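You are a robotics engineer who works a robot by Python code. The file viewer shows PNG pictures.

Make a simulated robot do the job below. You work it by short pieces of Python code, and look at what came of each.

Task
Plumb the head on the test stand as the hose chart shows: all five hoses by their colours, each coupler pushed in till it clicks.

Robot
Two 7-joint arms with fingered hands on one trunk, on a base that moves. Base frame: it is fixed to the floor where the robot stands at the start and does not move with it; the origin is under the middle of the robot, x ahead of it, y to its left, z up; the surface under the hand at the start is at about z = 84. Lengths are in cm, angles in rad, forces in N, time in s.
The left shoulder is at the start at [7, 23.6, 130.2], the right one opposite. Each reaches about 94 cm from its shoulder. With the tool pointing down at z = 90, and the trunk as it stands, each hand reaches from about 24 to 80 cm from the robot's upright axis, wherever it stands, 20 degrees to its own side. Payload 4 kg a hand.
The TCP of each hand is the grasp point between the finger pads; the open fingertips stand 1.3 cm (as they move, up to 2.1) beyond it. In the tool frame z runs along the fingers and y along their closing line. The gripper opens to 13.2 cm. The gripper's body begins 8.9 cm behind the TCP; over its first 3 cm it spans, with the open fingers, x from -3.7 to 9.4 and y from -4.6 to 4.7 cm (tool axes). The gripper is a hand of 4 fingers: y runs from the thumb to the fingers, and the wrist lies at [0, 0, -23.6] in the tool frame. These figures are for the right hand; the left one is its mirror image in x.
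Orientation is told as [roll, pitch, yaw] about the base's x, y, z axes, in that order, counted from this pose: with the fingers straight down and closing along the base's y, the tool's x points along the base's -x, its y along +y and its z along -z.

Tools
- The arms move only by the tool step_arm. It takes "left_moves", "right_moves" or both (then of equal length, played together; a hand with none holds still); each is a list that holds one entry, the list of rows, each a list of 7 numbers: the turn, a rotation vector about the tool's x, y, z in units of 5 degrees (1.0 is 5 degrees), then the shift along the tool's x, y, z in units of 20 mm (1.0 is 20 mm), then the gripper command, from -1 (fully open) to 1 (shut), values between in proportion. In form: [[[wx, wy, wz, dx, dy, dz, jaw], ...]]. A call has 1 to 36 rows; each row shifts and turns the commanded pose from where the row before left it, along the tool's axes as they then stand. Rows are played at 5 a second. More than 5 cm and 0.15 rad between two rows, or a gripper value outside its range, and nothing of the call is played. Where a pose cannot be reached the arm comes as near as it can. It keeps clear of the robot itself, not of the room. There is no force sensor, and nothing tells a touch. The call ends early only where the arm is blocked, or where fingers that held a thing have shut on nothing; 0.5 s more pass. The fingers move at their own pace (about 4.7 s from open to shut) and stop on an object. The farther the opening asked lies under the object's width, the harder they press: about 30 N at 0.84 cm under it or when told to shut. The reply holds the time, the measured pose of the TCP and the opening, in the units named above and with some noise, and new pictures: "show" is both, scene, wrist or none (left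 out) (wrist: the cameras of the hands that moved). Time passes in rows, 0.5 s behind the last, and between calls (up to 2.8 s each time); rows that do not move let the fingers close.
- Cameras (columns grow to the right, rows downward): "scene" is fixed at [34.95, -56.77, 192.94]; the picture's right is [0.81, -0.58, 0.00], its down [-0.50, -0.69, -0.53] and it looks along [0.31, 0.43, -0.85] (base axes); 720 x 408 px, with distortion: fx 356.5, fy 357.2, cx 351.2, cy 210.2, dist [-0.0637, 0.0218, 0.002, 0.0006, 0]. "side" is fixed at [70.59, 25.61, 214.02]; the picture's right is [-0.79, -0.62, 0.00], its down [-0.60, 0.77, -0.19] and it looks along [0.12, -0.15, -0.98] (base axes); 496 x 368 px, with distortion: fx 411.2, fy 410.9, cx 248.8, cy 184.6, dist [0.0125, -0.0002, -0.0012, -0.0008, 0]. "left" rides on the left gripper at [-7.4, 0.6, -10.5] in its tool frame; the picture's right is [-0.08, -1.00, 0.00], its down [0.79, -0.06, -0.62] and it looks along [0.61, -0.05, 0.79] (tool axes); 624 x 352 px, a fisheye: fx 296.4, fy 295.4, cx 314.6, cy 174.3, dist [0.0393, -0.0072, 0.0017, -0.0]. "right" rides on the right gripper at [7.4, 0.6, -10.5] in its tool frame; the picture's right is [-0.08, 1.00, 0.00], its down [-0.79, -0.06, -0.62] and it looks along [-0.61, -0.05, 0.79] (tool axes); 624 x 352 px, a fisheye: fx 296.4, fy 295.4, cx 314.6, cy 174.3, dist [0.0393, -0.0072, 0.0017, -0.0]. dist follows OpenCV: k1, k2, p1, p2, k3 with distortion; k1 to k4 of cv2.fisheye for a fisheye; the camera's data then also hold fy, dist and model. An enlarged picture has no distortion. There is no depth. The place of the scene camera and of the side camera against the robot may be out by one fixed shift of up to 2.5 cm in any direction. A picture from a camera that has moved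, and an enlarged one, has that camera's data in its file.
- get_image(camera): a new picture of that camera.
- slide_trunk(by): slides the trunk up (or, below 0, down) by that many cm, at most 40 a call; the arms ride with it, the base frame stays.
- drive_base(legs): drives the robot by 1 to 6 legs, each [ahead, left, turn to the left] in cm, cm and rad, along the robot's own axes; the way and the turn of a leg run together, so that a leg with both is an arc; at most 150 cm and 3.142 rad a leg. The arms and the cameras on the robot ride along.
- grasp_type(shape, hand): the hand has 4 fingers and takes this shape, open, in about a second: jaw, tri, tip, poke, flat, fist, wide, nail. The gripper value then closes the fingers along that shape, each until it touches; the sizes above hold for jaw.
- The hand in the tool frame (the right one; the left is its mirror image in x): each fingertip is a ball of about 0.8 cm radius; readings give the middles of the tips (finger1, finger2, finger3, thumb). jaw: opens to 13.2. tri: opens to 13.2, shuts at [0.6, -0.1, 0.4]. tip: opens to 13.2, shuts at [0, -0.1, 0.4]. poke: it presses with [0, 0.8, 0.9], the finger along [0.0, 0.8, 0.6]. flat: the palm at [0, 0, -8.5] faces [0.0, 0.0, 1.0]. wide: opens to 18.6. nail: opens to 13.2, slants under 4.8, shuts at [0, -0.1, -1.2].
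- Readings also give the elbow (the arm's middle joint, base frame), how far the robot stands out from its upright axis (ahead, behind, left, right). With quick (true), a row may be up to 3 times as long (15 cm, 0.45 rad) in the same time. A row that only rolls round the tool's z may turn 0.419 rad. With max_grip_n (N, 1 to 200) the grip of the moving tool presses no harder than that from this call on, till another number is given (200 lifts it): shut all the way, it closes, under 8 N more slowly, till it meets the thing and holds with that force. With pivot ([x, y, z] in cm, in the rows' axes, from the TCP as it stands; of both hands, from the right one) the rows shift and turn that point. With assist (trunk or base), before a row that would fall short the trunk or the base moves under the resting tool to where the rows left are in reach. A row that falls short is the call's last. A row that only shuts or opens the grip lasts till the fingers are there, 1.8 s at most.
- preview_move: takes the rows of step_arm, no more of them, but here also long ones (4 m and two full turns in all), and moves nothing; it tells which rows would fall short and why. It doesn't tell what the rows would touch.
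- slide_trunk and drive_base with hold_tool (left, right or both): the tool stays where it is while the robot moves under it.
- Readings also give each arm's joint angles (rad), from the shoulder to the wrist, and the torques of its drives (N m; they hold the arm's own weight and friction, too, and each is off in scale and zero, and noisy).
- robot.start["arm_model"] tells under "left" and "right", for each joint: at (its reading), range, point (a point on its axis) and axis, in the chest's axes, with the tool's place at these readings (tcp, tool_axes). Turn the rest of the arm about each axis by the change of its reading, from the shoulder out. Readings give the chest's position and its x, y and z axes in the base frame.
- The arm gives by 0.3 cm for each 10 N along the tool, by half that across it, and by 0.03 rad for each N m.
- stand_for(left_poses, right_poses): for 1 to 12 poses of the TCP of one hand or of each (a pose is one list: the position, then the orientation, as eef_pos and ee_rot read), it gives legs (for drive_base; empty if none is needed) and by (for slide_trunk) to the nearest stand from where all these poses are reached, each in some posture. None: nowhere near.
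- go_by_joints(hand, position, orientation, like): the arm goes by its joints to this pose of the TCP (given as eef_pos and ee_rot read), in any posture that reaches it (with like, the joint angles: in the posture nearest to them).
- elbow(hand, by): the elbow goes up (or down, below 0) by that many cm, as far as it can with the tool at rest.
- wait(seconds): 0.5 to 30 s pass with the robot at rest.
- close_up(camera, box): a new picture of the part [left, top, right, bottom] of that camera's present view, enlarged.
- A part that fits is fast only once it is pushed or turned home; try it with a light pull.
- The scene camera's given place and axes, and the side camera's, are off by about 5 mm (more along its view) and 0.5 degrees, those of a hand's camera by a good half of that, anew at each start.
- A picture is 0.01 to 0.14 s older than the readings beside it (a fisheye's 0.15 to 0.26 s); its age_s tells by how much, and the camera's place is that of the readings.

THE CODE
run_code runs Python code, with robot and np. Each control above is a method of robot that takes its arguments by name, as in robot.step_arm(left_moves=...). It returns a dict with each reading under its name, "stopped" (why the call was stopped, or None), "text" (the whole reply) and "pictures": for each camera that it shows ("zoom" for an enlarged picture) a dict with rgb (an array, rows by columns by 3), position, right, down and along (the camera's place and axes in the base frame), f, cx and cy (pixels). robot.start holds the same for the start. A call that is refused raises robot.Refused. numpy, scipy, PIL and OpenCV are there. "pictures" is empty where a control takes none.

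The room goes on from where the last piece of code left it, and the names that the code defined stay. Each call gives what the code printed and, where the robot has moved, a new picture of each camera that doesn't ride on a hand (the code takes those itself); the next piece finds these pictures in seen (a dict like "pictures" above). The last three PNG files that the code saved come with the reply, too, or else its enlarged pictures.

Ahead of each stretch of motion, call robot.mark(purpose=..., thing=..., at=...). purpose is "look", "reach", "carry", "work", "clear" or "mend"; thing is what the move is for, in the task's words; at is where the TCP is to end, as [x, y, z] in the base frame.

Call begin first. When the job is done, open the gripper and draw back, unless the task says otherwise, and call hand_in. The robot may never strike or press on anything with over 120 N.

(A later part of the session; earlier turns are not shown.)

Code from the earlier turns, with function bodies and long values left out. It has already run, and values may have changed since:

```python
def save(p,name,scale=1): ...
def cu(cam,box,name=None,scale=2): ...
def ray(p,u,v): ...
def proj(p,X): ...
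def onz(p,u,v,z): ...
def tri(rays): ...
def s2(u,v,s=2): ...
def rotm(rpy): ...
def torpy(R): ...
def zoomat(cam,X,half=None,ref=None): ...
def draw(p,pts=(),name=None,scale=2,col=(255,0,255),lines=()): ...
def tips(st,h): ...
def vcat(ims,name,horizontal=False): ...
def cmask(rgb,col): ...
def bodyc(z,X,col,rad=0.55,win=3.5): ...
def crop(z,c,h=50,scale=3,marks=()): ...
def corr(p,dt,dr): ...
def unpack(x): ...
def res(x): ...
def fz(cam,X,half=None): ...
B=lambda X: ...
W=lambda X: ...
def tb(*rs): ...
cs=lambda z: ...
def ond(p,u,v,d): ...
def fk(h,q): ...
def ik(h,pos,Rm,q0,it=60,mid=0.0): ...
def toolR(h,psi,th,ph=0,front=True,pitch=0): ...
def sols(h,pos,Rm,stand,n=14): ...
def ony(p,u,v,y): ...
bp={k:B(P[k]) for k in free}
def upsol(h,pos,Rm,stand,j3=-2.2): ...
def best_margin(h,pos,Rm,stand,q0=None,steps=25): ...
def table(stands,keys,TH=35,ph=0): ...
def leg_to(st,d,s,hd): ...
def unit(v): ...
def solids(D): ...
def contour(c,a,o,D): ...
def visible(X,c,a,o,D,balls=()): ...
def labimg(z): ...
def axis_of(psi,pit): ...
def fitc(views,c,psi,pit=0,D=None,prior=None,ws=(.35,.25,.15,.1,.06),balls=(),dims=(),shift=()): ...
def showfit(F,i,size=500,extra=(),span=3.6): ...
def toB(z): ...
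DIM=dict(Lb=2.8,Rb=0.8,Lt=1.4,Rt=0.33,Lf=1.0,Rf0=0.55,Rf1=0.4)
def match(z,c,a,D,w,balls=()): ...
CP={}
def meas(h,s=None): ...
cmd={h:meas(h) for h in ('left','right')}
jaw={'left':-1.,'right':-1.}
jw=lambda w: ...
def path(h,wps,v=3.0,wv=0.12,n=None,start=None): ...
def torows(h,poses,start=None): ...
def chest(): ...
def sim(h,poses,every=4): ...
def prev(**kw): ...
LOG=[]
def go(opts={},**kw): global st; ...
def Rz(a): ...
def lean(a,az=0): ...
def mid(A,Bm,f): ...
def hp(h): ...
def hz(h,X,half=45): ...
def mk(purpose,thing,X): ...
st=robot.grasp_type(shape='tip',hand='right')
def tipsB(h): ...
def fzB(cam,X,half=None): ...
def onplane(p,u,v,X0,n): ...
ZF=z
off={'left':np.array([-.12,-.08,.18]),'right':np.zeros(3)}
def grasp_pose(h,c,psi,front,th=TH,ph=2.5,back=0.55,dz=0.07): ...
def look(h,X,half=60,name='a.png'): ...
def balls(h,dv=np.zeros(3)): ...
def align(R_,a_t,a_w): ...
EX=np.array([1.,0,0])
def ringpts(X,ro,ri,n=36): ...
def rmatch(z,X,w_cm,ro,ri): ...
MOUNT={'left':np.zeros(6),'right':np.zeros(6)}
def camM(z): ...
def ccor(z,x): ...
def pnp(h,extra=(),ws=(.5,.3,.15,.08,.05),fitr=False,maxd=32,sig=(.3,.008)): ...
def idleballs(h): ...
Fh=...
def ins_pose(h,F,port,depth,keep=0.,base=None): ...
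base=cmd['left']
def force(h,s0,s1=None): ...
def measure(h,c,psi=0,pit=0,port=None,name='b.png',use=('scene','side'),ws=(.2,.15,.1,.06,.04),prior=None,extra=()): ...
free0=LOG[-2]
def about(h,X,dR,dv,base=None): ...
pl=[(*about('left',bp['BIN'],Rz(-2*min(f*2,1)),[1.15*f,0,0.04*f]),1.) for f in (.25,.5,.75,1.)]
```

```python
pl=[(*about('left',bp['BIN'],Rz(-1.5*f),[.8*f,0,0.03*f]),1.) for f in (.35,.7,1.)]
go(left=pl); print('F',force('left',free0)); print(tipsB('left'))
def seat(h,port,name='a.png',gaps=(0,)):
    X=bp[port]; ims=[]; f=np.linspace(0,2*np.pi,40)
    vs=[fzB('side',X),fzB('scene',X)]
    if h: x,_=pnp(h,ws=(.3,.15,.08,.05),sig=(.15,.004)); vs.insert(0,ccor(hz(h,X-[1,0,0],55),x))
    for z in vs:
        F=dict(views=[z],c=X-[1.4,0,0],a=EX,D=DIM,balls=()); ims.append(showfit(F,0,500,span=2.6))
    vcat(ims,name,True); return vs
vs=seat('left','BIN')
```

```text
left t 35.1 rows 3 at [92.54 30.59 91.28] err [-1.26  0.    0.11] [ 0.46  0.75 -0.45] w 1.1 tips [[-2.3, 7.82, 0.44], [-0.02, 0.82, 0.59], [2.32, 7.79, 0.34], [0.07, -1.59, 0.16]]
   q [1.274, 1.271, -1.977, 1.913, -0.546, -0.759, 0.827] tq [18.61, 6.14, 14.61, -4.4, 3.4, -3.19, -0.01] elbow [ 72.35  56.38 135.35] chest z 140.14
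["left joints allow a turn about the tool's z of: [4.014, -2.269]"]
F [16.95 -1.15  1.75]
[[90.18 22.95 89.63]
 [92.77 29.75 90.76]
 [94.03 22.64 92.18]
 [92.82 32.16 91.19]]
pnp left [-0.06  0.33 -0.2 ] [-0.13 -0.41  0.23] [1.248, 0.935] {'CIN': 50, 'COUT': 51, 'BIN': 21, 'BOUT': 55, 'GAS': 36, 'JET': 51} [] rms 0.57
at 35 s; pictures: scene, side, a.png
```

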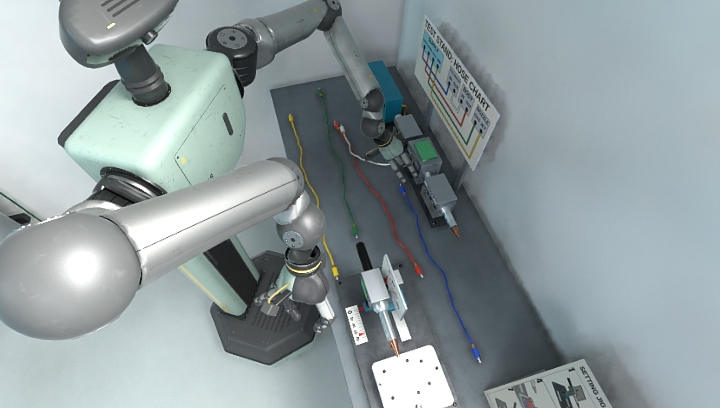

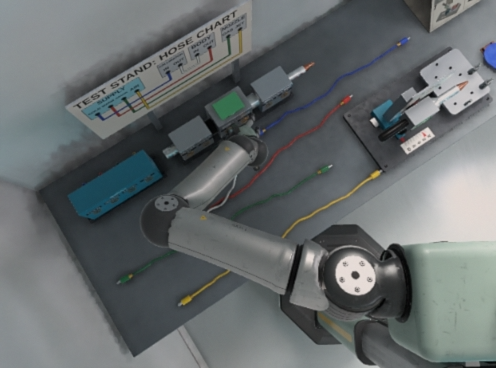

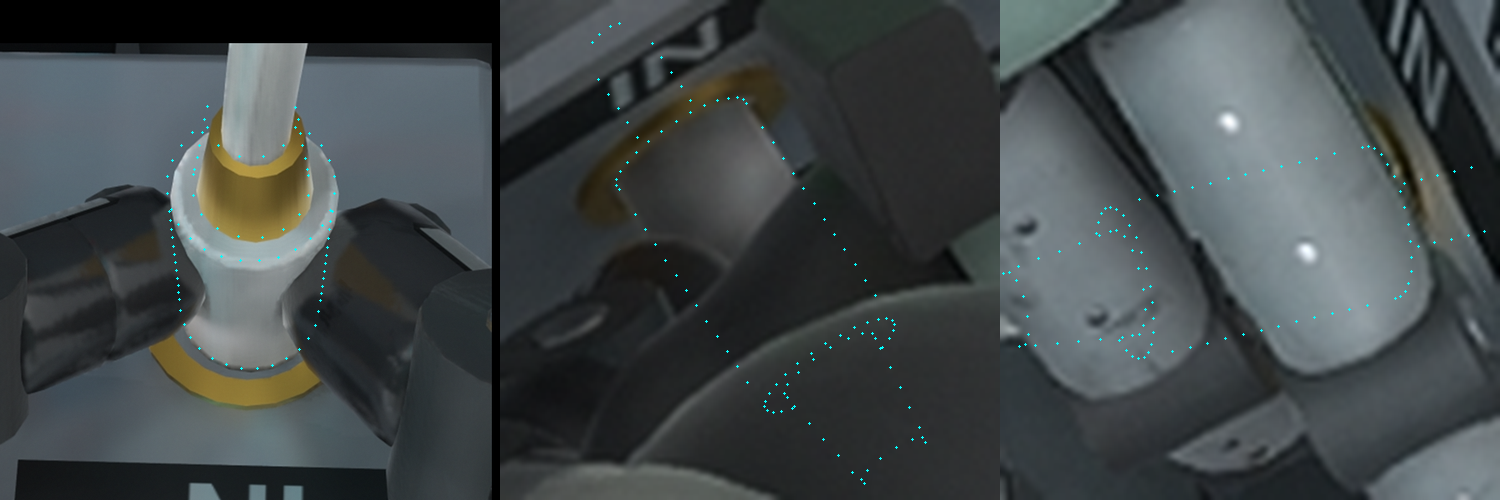

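```python
pl=[(*about('left',bp['BIN'],Rz(1.5*f),[-1.5*f,0,0]),1.) for f in (.4,.8,1.)]
mk('work','white hose coupler in BODY IN: light pull',pl[-1][0])
go(left=pl); print('F',force('left',free0)); print(tipsB('left'))
vs=seat('left','BIN')
draw(fzB('scene',[80,50,87],62),[],'c.png')
```

```text
left t 36.1 rows 3 at [92.34 30.67 91.32] err [0.04 0.1  0.15] [ 0.14 -0.2  -0.73] w 1.06 tips [[-2.3, 7.82, 0.44], [-0.02, 0.82, 0.59], [2.32, 7.79, 0.34], [0.07, -1.59, 0.16]]
   q [1.264, 1.274, -1.974, 1.937, -0.541, -0.803, 0.85] tq [11.15, 4.19, 8.4, 3.75, 0.75, -0.17, 0.16] elbow [ 72.46  56.5  135.31] chest z 140.11
["left joints allow a turn about the tool's z of: [4.014, -2.269]"]
F [-4.83 -0.27  5.19]
[[90.18 22.97 89.67]
 [92.6  29.83 90.81]
 [93.98 22.76 92.29]
 [92.59 32.25 91.23]]
pnp left [-0.08  0.37 -0.17] [-0.14 -0.29  0.27] [1.248, 0.935] {'CIN': 51, 'COUT': 53, 'BIN': 22, 'BOUT': 55, 'GAS': 38, 'JET': 51} [] rms 0.58
at 36 s; pictures: scene, side, a.png, c.png
```

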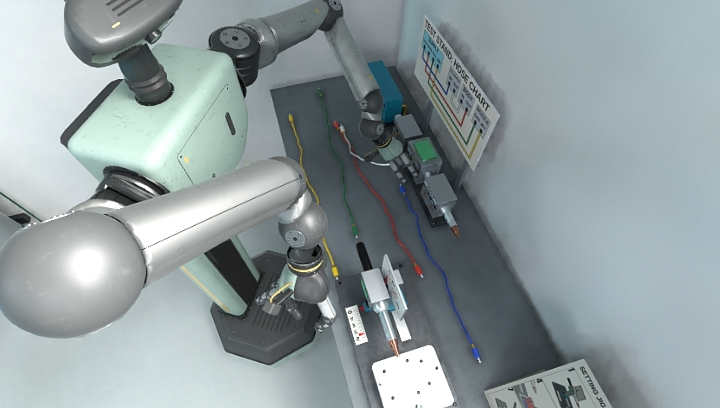

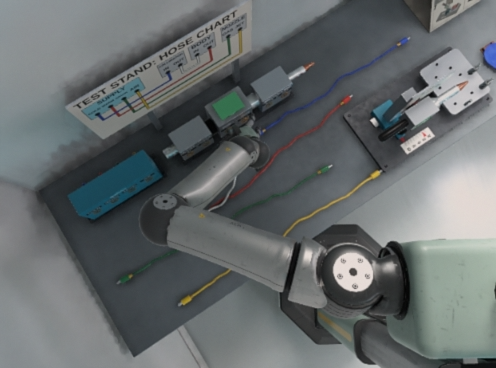

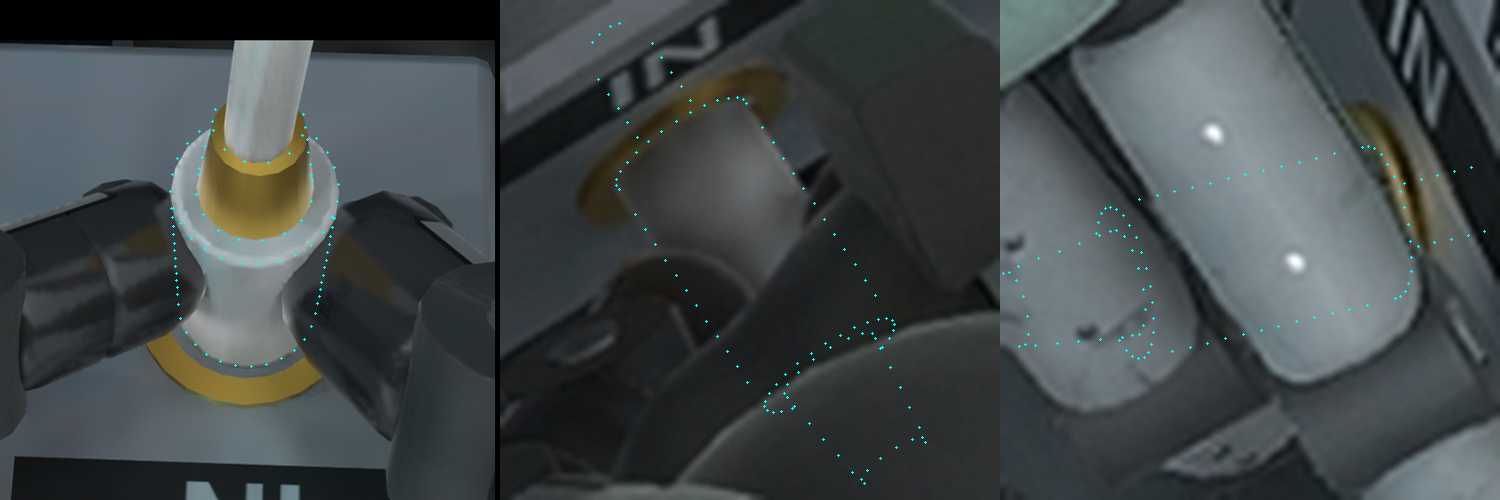

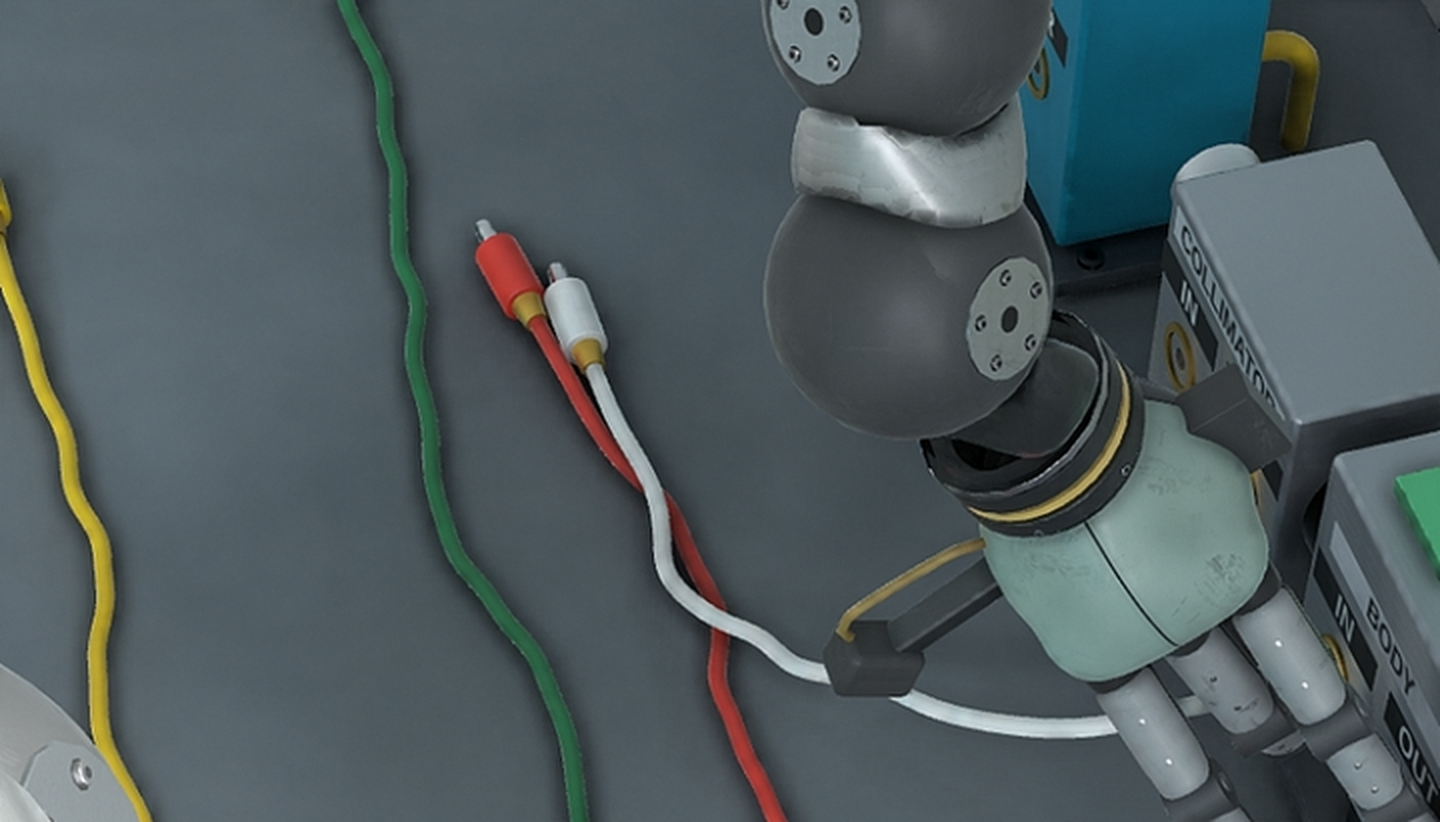

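```python
pl=[(*about('left',bp['BIN'],np.eye(3),[-.45*f,0,0]),1.) for f in (.6,1.)]
go(left=pl); print('F',force('left',free0)); print(tipsB('left'))
vs=seat('left','BIN')
def lying(col,guess,psi,cams=('scene','side'),hand=None,name='b.png',zs=.02,ps=.03,xc=None):
    guess=np.array(guess,float); vs=[fzB(c,guess) for c in cams]
    if hand: vs.insert(0,ccor(hz(hand,guess,58),MOUNT[hand] if xc is None else xc))
    c=bodyc(vs[0],guess,col); g=onz(vs[0],*c,85.0) if c is not None else guess
    if np.linalg.norm(g-guess)>4: g=guess
    F=fitc(vs,g,np.radians(psi),0,prior=[1,1,zs,.3,ps],ws=(.3,.25,.15,.1,.06),balls=balls(hand) if hand else ())
    print(col,F['c'],np.degrees([F['psi'],F['pit']]),round(F['rms'],2),F['n'])
    if name: vcat([showfit(F,i,500) for i in range(len(vs))],name,True)
    return F
Fw=lying('white',[77,56.5,85],95,('scene',)); Fr=lying('red',[75.5,60,85],97,('scene',),name='c.png')
```

```text
left t 36.8 rows 2 at [92.29 30.6  91.31] err [0.43 0.03 0.14] [ 0.08 -0.54 -0.42] w 1.05 tips [[-2.3, 7.82, 0.44], [-0.02, 0.82, 0.59], [2.32, 7.79, 0.34], [0.07, -1.59, 0.16]]
   q [1.26, 1.274, -1.974, 1.946, -0.538, -0.817, 0.857] tq [7.23, 4.38, 5.87, 5.08, -0.08, 0.68, 0.06] elbow [ 72.46  56.5  135.31] chest z 140.18
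["left joints allow a turn about the tool's z of: [4.014, -2.094]"]
F [-9.06  0.49  2.12]
[[90.17 22.89 89.66]
 [92.55 29.76 90.81]
 [93.96 22.7  92.29]
 [92.52 32.18 91.22]]
pnp left [-0.13  0.46 -0.09] [-0.19 -0.43  0.39] [1.248, 0.935] {'CIN': 50, 'COUT': 52, 'BIN': 23, 'BOUT': 55, 'GAS': 37, 'JET': 50} [] rms 0.52
white [77.1  58.11 85.  ] [88.89  0.29] 0.43 [58]
red [75.45 60.1  85.  ] [97.85 -0.89] 0.42 [82]
at 37 s; pictures: scene, side, a.png, b.png, c.png
```

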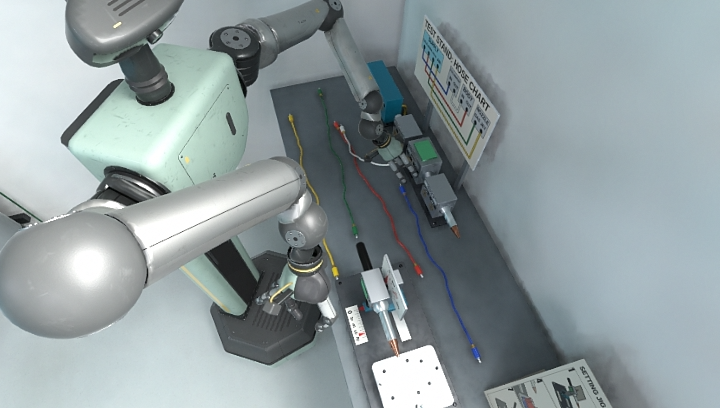

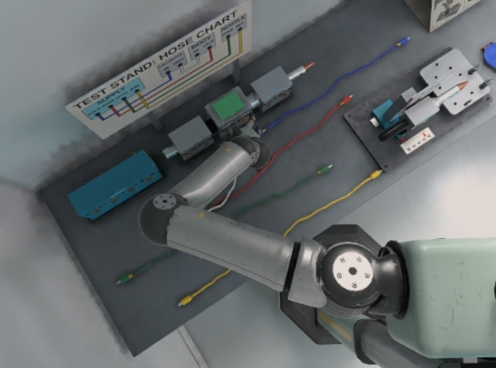

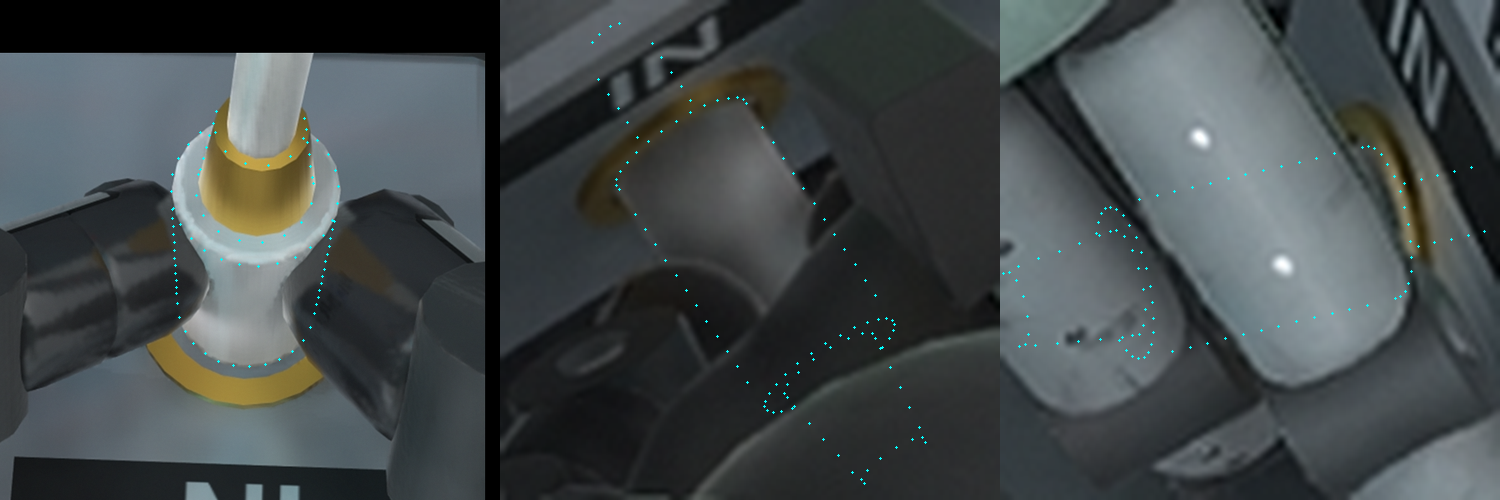

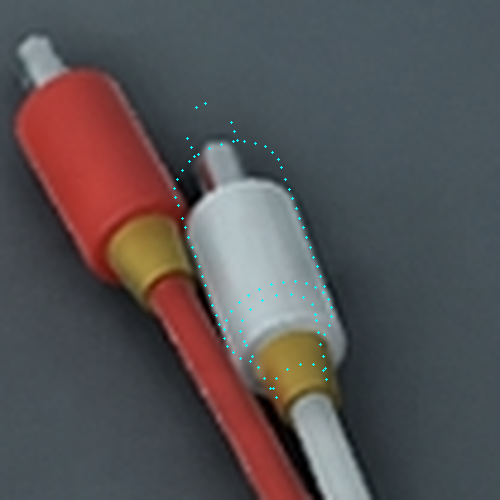

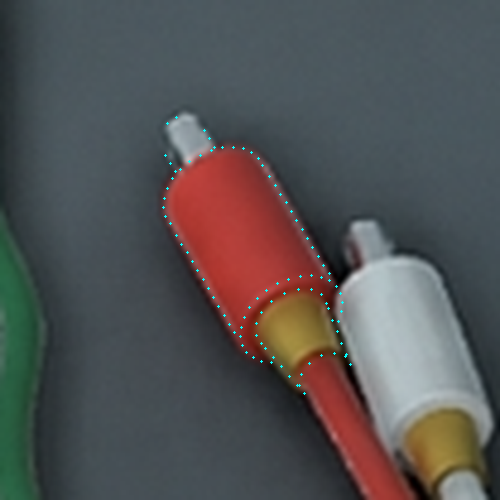

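```python
Fw=fitc(Fw['views'],[76.95,57.1,85.0],np.radians(89),0,prior=[1,1,.02,.3,.03],ws=(.25,.15,.1,.06)); print(Fw['c'],np.degrees(Fw['psi']),Fw['rms'],Fw['n'])
TH=40; PIN=np.array([0.0,-0.35,0.42])
off['left']=np.array([-.15,-.02,.2])
gp,Rg=grasp_pose('left',Fw['c']+[1.0,0,0],np.degrees(Fw['psi']),True,th=TH,ph=6,back=.7)
p0,Rs=cmd['left']; jo=jw(3.4); jaw['left']=jo
pl=[(p0,Rs,jo)]+path('left',[(p0+[-2,0,3.5],Rs,None),([85,43,98],lean(6,30)@mid(Rs,Rg,.5),None),(gp+[0,0,3.5],Rg,None)])
sim('left',pl)
def ok(**kw):
    t=robot.preview_move(**{h+'_moves':[torows(h,p)] for h,p in kw.items()})['text']
    if not t.startswith('every'): print(t)
    return t.startswith('every')
if ok(left=pl):
    mk('clear','white hose coupler in BODY IN',p0); go(left=pl[:1])
    if st['left_width']>2.6:
        mk('reach','white hose, second coupler',gp); go(left=pl[1:])
        vs=seat(None,'BIN'); draw(hp('left'),[],'c.png')
        Fw=lying('white',Fw['c'],np.degrees(Fw['psi']),(),hand='left',zs=.3)
```

```text
[77.08 57.39 85.  ] 89.1375961498506 0.3689363488940066 [81]
0 [ 1.19  1.27 -1.9   1.94 -0.56 -0.82  0.86] err 0.000 elbow [ 72.42  56.51 134.33] wrist [ 79.93  34.88 117.87]
4 [ 1.05  1.37 -1.6   2.11 -0.86 -0.84  0.94] err 0.000 elbow [ 70.23  59.24 135.15] wrist [ 78.03  34.88 123.28]
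8 [ 0.99  1.42 -1.38  2.09 -1.24 -0.61  0.65] err 0.000 elbow [ 69.23  60.42 136.18] wrist [ 80.55  36.14 127.39]
12 [ 1.21  1.41 -1.59  2.   -1.47 -0.47  0.28] err 0.000 elbow [ 69.94  59.84 137.04] wrist [ 82.93  36.63 127.68]
16 [ 1.51  1.33 -2.09  1.89 -1.47 -0.42 -0.04] err 0.000 elbow [ 71.97  57.73 137.87] wrist [ 83.74  36.91 122.95]
20 [ 1.23  1.21 -2.05  1.7  -1.46 -0.46 -0.36] err 0.000 elbow [ 73.53  54.85 133.79] wrist [ 83.55  37.6  113.87]
21 [ 1.19  1.19 -2.03  1.67 -1.47 -0.47 -0.4 ] err 0.000 elbow [ 73.56  54.52 132.99] wrist [ 83.44  37.74 112.6 ]
left t 38.5 rows 1 at [91.73 30.6  91.3 ] err [-0.13  0.02  0.13] [-0.04 -0.02 -0.34] w 3.44 tips [[-2.29, 9.85, -0.81], [-0.03, 2.54, 0.6], [2.35, 10.01, -1.05], [-0.05, -2.71, 0.26]]
   q [1.258, 1.274, -1.972, 1.953, -0.553, -0.817, 0.873] tq [11.01, 3.8, 8.72, 2.0, 0.92, -0.57, -0.18] elbow [ 72.28  56.76 135.15] chest z 140.07
["left joints allow a turn about the tool's z of: [4.014, -2.094]"]
left t 43.2 rows 21 at [77.86 56.64 88.97] err [-0.05  0.2   0.24] [ 0.11 -0.34 -0.13] w 3.39 tips [[-2.34, 10.32, -1.3], [-0.03, 2.54, 0.6], [2.35, 10.01, -1.05], [-0.05, -2.71, 0.26]]
   q [1.342, 1.162, -2.246, 1.7, -1.398, -0.428, -0.365] tq [10.45, 3.89, 5.27, 0.43, -1.17, -0.14, -0.24] elbow [ 74.26  53.4  134.44] chest z 140.12
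["left joints allow a turn about the tool's z of: [2.618, -3.316]"]
white [77.07 57.11 85.21] [89.33  0.57] 0.84 [60]
at 43 s; pictures: scene, side, a.png, c.png, b.png
```

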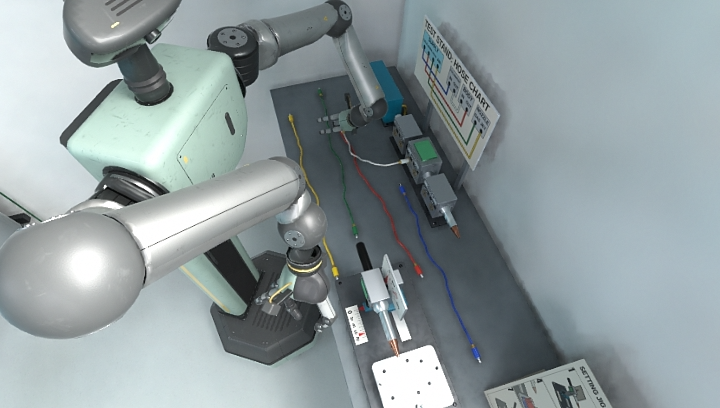

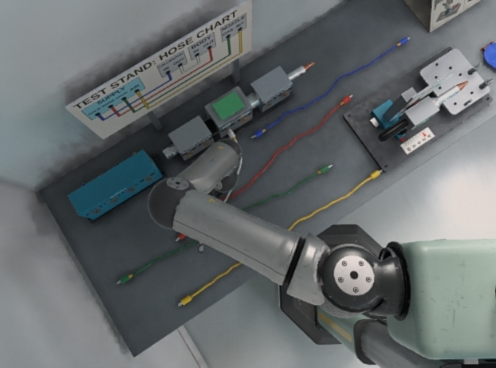

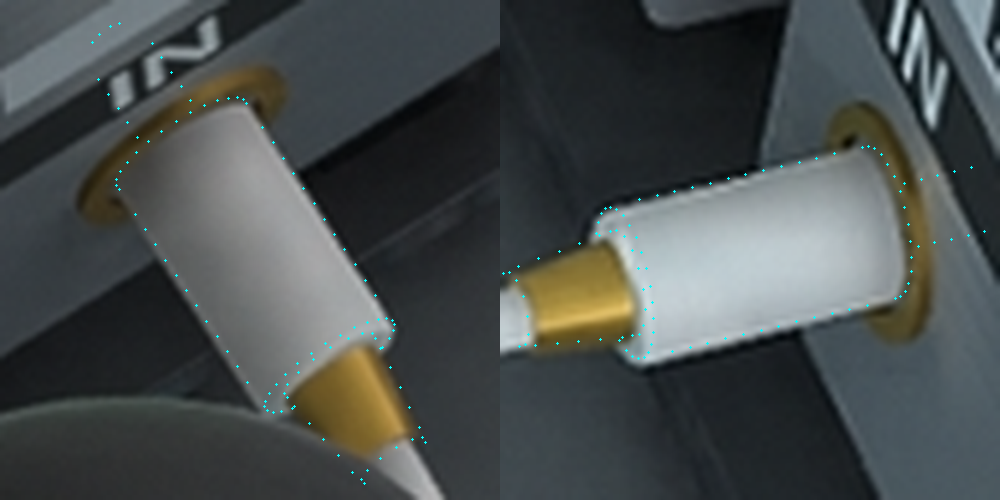

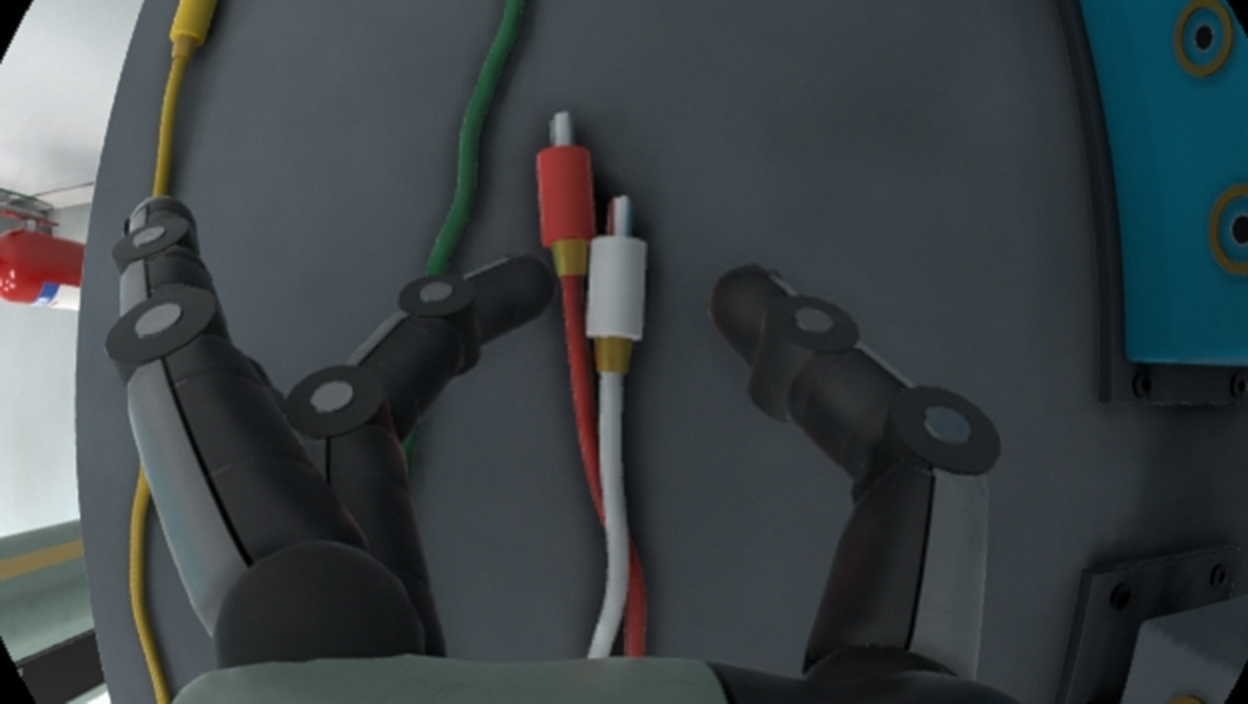

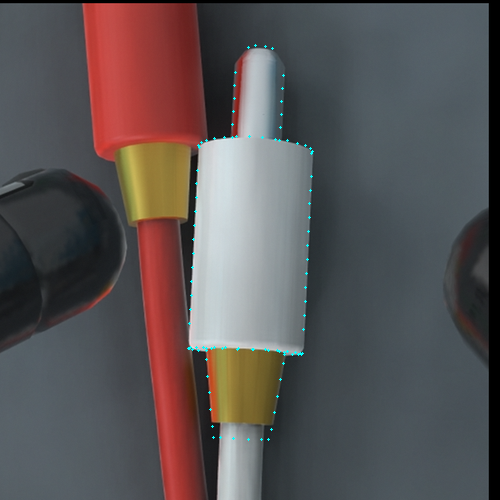

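```python
DIM['Lf']=1.0
F2=fitc(Fw['views'],Fw['c'],Fw['psi'],0,prior=[1,1,.3,.3,.02],ws=(.1,.06,.03),dims=['Rb','Lf','Rf0','Rf1'],balls=balls('left')); print(F2['c'],F2['D'],F2['rms'])
DIM.update({k:float(F2['D'][k]) for k in ('Rb','Lf','Rf0','Rf1')})
Fr=lying('red',Fr['c'],98,(),hand='left',zs=.3,name=None)
k='redL'; F0=fitc(CP[k]['views'],CP[k]['c'],CP[k]['psi'],0,ws=(.1,.06),dims=['Lb','Rb']); print(F0['c'],F0['D'])
x,Z=pnp('left',[CP['yelL']])
zh=ccor(hz('left',Fw['c'],80),x)
Fw=fitc([zh],Fw['c'],Fw['psi'],0,prior=[1,1,.3,.3,.02],balls=balls('left')); print(Fw['c'],np.degrees(Fw['psi']))
f=np.linspace(0,2*np.pi,40)
def ballring(z,X,r=.83):
    v=unit(X-z['position']); e1=unit(np.cross(v,[.1,.2,1])); e2=np.cross(v,e1); return X+r*(np.outer(np.cos(f),e1)+np.outer(np.sin(f),e2))
T=tipsB('left'); print(T)
draw(zh,[Fw['c']],'a.png',1.6,lines=[ballring(zh,T[1]),ballring(zh,T[3])])
Fs=fitc(vs,bp['BIN']-[1.5,0,0],0,0,ws=(.15,.1,.06)); print('seated',Fs['c']+1.4*Fs['a']-bp['BIN'],np.degrees([Fs['psi'],Fs['pit']]),Fs['rms'])
```

```text
[77.07 57.12 85.14] {'Lb': 2.8, 'Rb': np.float64(0.7972118592416132), 'Lt': 1.4, 'Rt': 0.33, 'Lf': np.float64(0.9920044960599803), 'Rf0': np.float64(0.5576239615349912), 'Rf1': np.float64(0.422366387203544)} 0.34258776170767813
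red [75.43 59.88 85.04] [96.82  1.86] 0.72 [54]
[75.53 60.08 85.  ] {'Lb': np.float64(2.8125589317192667), 'Rb': np.float64(0.792300757315126), 'Lt': 1.4, 'Rt': 0.33, 'Lf': 0.9920044960599803, 'Rf0': 0.5576239615349912, 'Rf1': 0.422366387203544}
pnp left [-0.01  0.29 -0.29] [ 0.07 -0.26  0.33] [1.248, 0.935] {} [82] rms 0.60
[77.16 57.26 85.18] 89.31957440858365
[[67.85 57.77 92.48]
 [75.29 57.1  88.78]
 [67.78 54.34 89.25]
 [80.54 56.8  88.54]]
seated [-0.05 -0.02  0.05] [-1.39  4.75] 0.3745375102782406
at 43 s; pictures: a.png
```

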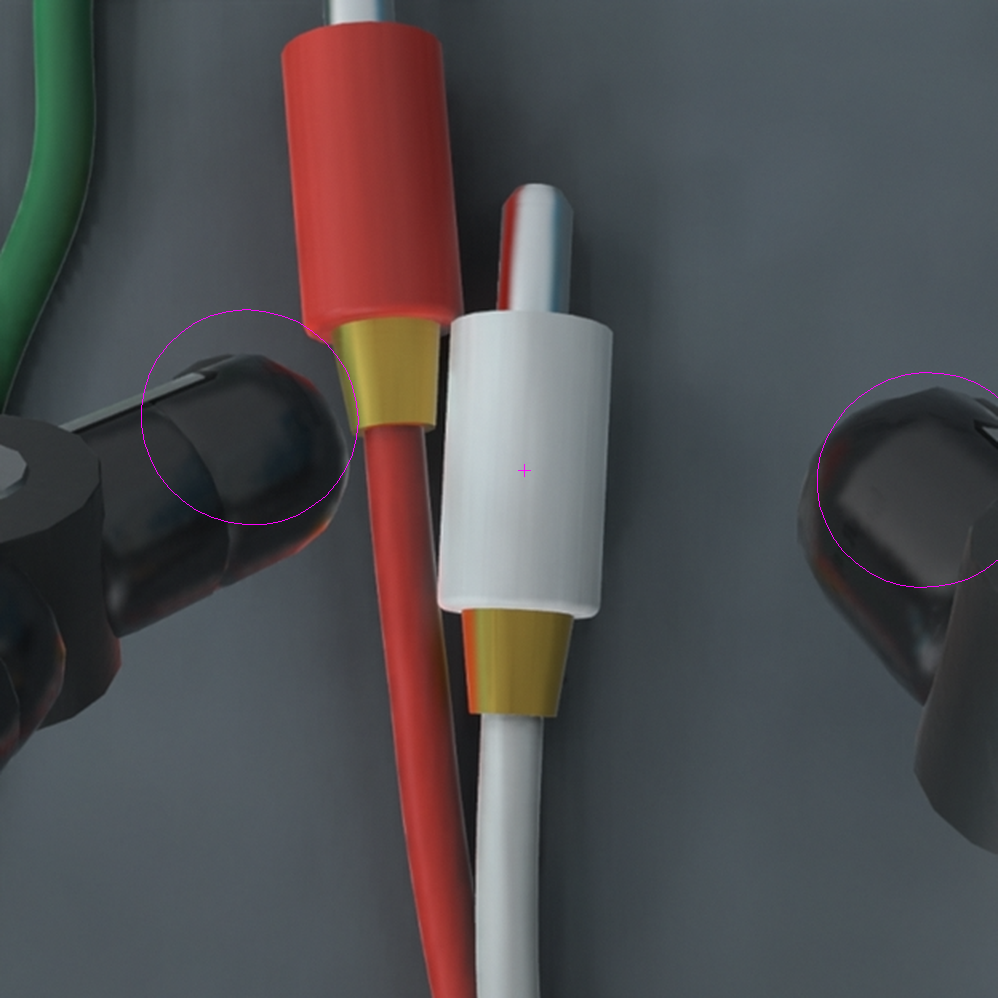

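```python
def pinch_cam(h,z,uv1,uv2,sc=1.6):
    T=np.array(st[h+'_fingertips']); sep=np.linalg.norm(T[1]-T[3])
    d1=ray(z,*s2(*uv1,sc))[1]; d2=ray(z,*s2(*uv2,sc))[1]; y=meas(h)[1][:,1]
    n=unit(d1+d2); n=unit(n-(n@y)*y); d1=d1/(d1@n); d2=d2/(d2@n); k=sep/np.linalg.norm(d1-d2)
    return camM(z).T@(k*(d1+d2)/2)
PINC={'left':pinch_cam('left',zh,(242,460),(907,497))}; print(PINC, pinch_cam('left',ZF,(228,698),(760,725))*5.2/5.26)
raw=hz('left',Fw['c'],80); pm,Rm=meas('left'); PO=np.array([0,-.12,.43])
print('by mount',camM(ccor(raw,MOUNT['left'])).T@(pm+Rm@PO-ccor(raw,MOUNT['left'])['position']))
def pinch_w(h,z): return z['position']+camM(z)@PINC[h]
print('pinch now',pinch_w('left',zh),'cmd',cmd['left'][0]+cmd['left'][1]@PO,'coupler',Fw['c'])
z=Fh['views'][0]; print('at BIN: pinch - coupler',pinch_w('left',z)-Fh['c'],'pinch - cmd',pinch_w('left',z)-(base[0]+base[1]@PO))
s1=fzB('scene',T[3]); draw(s1,[],'a.png',2,lines=[ballring(s1,t) for t in T])
```

```text
{'left': array([ 0.12, -1.3 , 13.75])} [ 0.17 -1.21 13.4 ]
by mount [ 0.32 -1.6  13.54]
pinch now [77.83 56.75 88.44] cmd [77.99 56.72 88.39] coupler [77.16 57.26 85.18]
at BIN: pinch - coupler [-0.2  -0.37  0.18] pinch - cmd [ 0.16 -0.12  0.11]
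at 43 s; pictures: a.png
```

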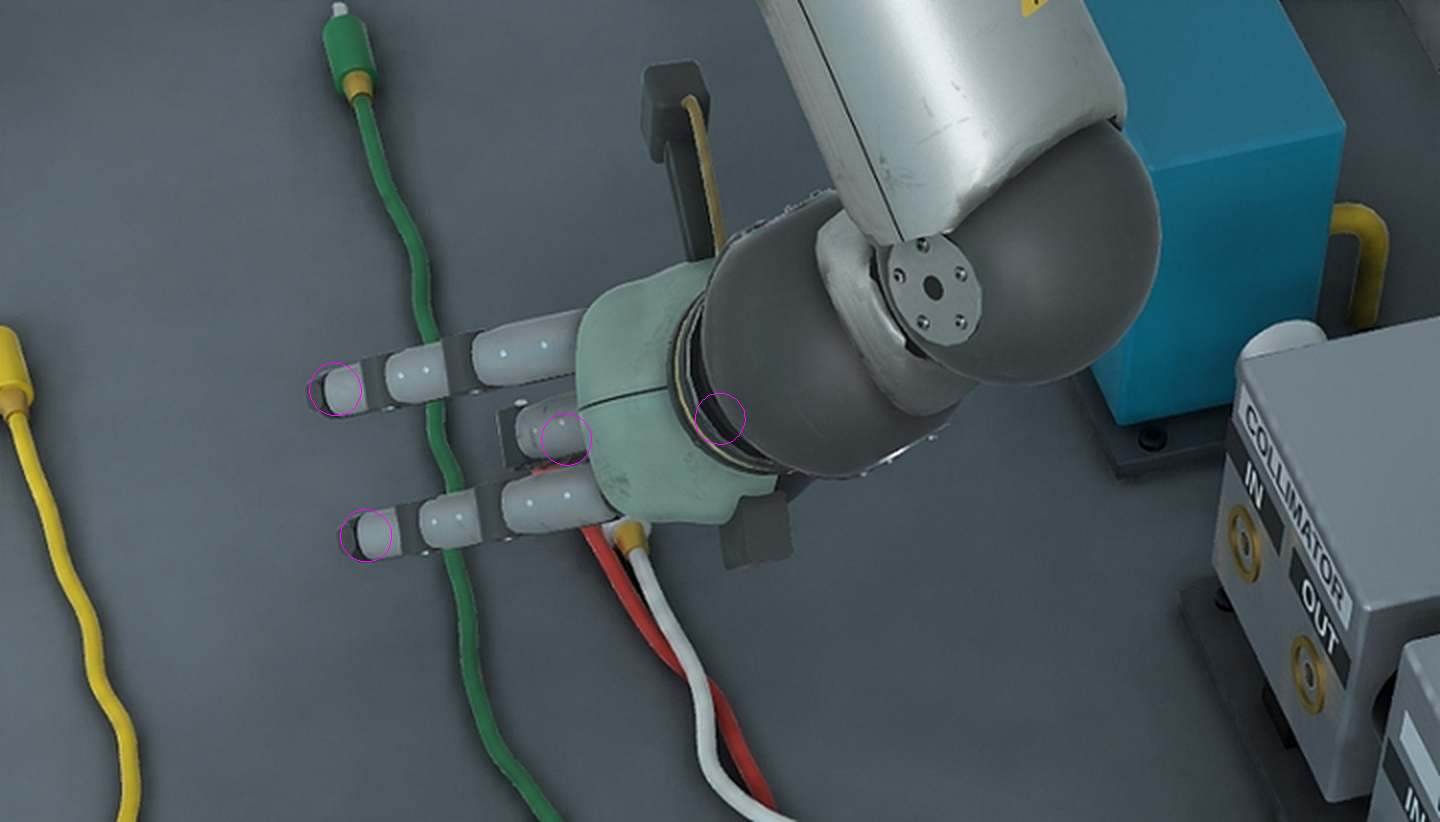

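```python
PINC['left']=np.array([.14,-1.25,13.4])
X=cmd['left'][0]+cmd['left'][1]@PO
def ab(h,yaw,dv,j): return (*about(h,cmd[h][0]+cmd[h][1]@PO,Rz(yaw),dv),j)
pl=[ab('left',0,[0,-.05,-1.0],jo),ab('left',0,[.05,-.12,-2.3],jo),ab('left',-.5,[.2,-.15,-3.0],jw(2.1)),ab('left',-1.5,[.6,-.15,-3.08],jw(2.1)),ab('left',-2.5,[1.0,-.15,-3.1],jw(2.1)),ab('left',-3,[1.3,-.15,-3.45],jw(2.1))]
go(left=pl)
Fw=lying('white',Fw['c']+[1.6,0,0],86,(),hand='left',zs=.3); z=Fw['views'][0]; print('pinch-coupler',pinch_w('left',z)-Fw['c'])
```

```text
left t 44.9 rows 6 at [79.01 56.33 85.6 ] err [-0.18  0.03  0.32] [ 0.19 -0.09 -0.29] w 2.01 tips [[-2.3, 10.39, -1.19], [0.04, 1.91, 0.58], [2.24, 9.74, -0.79], [-0.08, -1.81, 0.31]]
   q [1.288, 1.079, -2.288, 1.595, -1.292, -0.424, -0.431] tq [10.11, 4.62, 4.98, 1.0, -0.08, -0.08, -0.17] elbow [ 75.41  51.19 133.02] chest z 140.12
["left joints allow a turn about the tool's z of: [2.618, -3.491]"]
white [79.04 56.88 85.15] [79.94 -0.06] 0.78 [64]
pinch-coupler [ 0.03 -0.38  0.36]
at 45 s; pictures: scene, side, b.png
```

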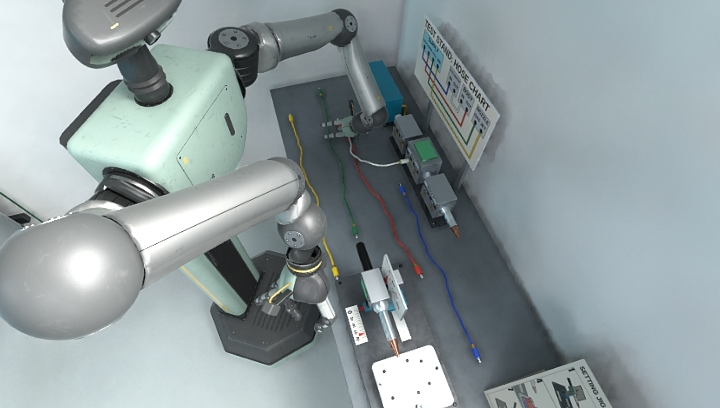

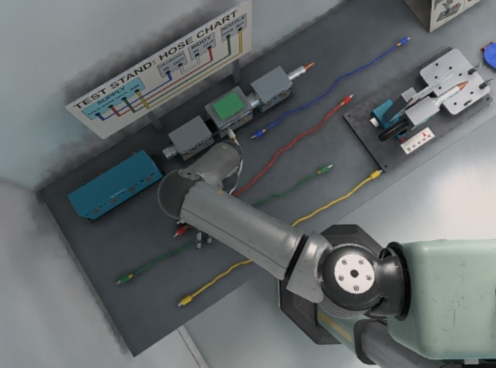

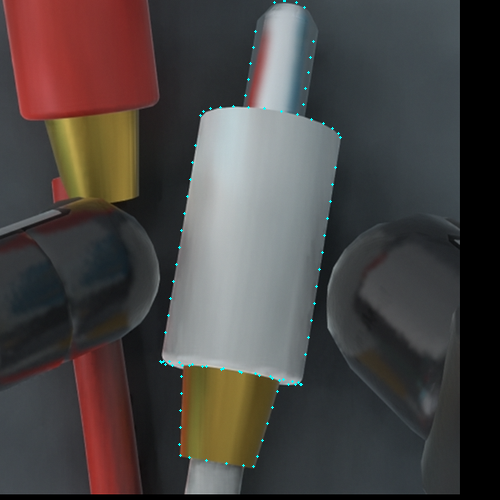

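```python
pl=[ab('left',-3,[.2,-.2,.08],jw(2.1)),ab('left',-6.5,[.3,-.33,0],jw(2.1))]; pl.append((pl[-1][0],pl[-1][1],1.))
go(left=pl,opts=dict(max_grip_n=22))
def inhand(h,back=.65,name='b.png',th=None,pit=0):
    z=ccor(hz(h,cmd[h][0]+cmd[h][1]@PO,72),MOUNT[h]); R_=meas(h)[1]; th=np.radians(TH if th is None else th); sx=-1 if h=='left' else 1
    a=R_@[sx*np.cos(th),0,np.sin(th)]; c=pinch_w(h,z)+back*a-.3*R_[:,1]-[0,0,.25]
    F=fitc([z],c,np.arctan2(a[1],a[0]),np.arcsin(a[2])+pit,prior=[1,1,.3,.3,.15],ws=(.3,.25,.15,.1,.06,.03),balls=balls(h))
    dv=pinch_w(h,z)-F['c']; print('in hand',F['c'],np.degrees([F['psi'],F['pit']]),'rms %.2f'%F['rms'],F['n'],'pinch back %.2f up %.2f'%(-dv@F['a'],dv[2]))
    if name: showfit(F,0,700).save(name)
    return F
Fi=inhand('left'); draw(hp('left'),[],'c.png')
```

```text
left t 48.8 rows 3 at [79.37 55.98 85.55] err [-0.09 -0.    0.27] [ 0.15  0.03 -0.21] w 1.06 tips [[-2.25, 9.11, -0.33], [-0.01, 1.3, 0.53], [2.35, 9.23, -0.35], [0.03, -1.18, 0.25]]
   q [1.297, 1.087, -2.307, 1.649, -1.272, -0.508, -0.485] tq [10.56, 3.37, 5.59, 0.69, 0.19, -0.31, -0.19] elbow [ 75.09  51.64 132.79] chest z 140.11
["left joints allow a turn about the tool's z of: [2.443, -3.491]"]
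in hand [79.25 56.65 84.98] [76.39  1.28] rms 0.42 [48] pinch back 0.34 up 0.40
at 49 s; pictures: scene, side, b.png, c.png
```

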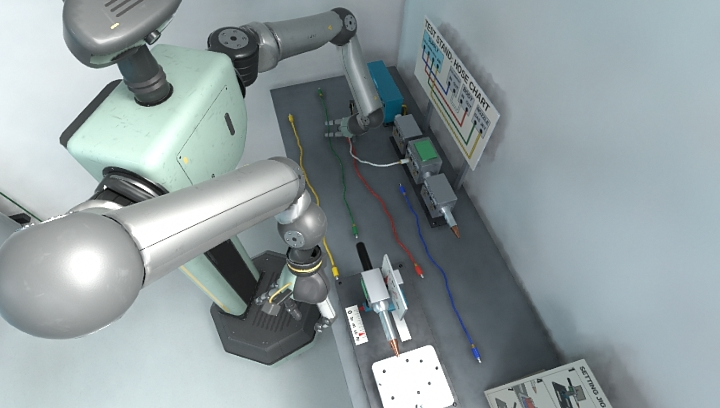

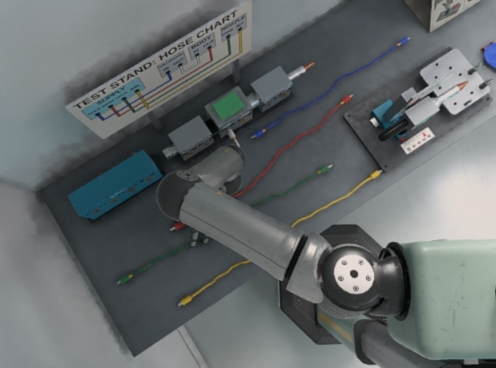

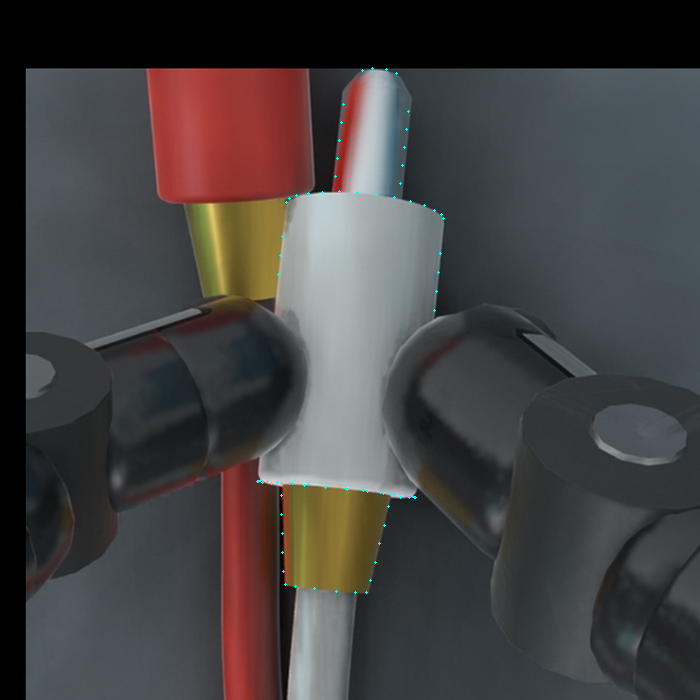

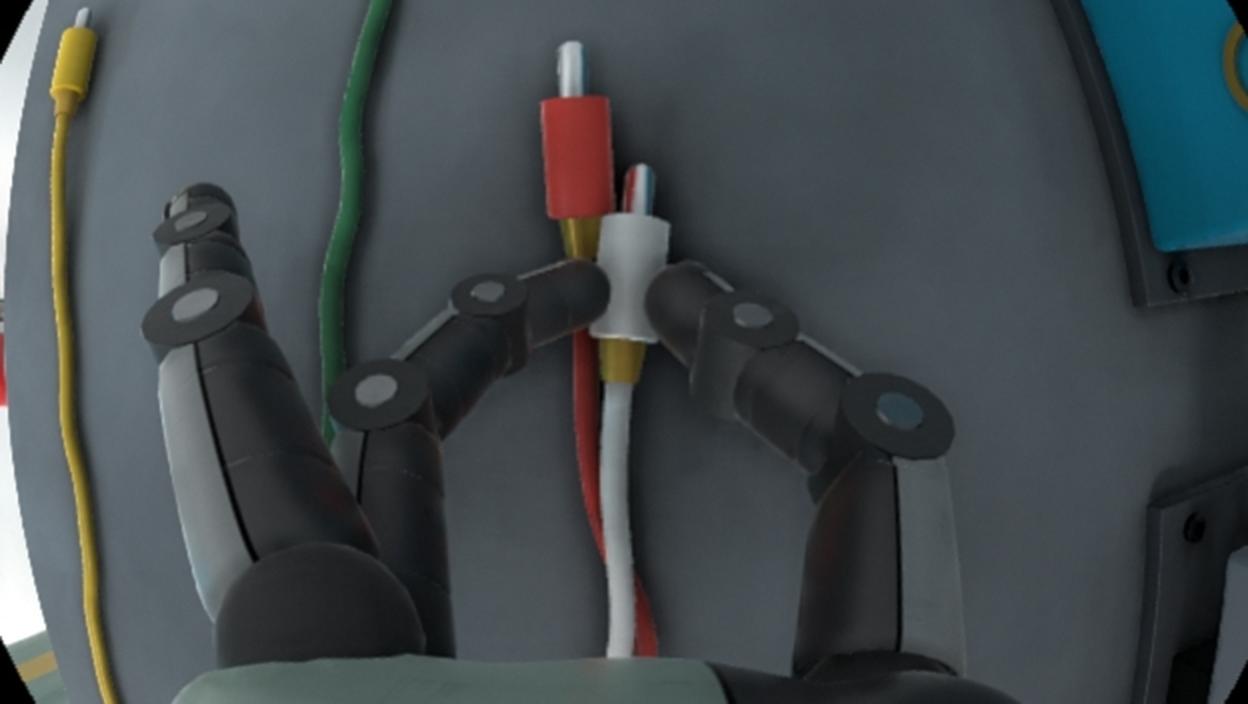

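```python
mk('carry','white hose coupler to COLLIMATOR OUT',bp['COUT']-[4.5,0,0])
pl=[ab('left',0,[0,0,.8],1.),ab('left',-2,[.3,-.4,2.4],1.)]
go(left=pl); Fi=inhand('left',back=.35); draw(hp('left'),[],'c.png')
```

```text
left t 49.8 rows 2 at [79.65 55.63 87.85] err [-0.1   0.05  0.17] [ 0.27 -0.01 -0.04] w 0.83 tips [[-2.18, 8.0, 0.38], [-0.01, 1.3, 0.53], [2.23, 8.28, 0.21], [0.02, -1.3, 0.28]]
   q [1.349, 1.126, -2.299, 1.721, -1.339, -0.539, -0.48] tq [10.18, 3.01, 5.31, 0.13, -1.03, -0.28, -0.13] elbow [ 75.02  52.41 134.12] chest z 140.11
["left joints allow a turn about the tool's z of: [2.443, -3.491]"]
in hand [79.69 56.26 87.13] [74.88  2.12] rms 0.41 [48] pinch back 0.40 up 0.49
at 50 s; pictures: scene, side, b.png, c.png
```

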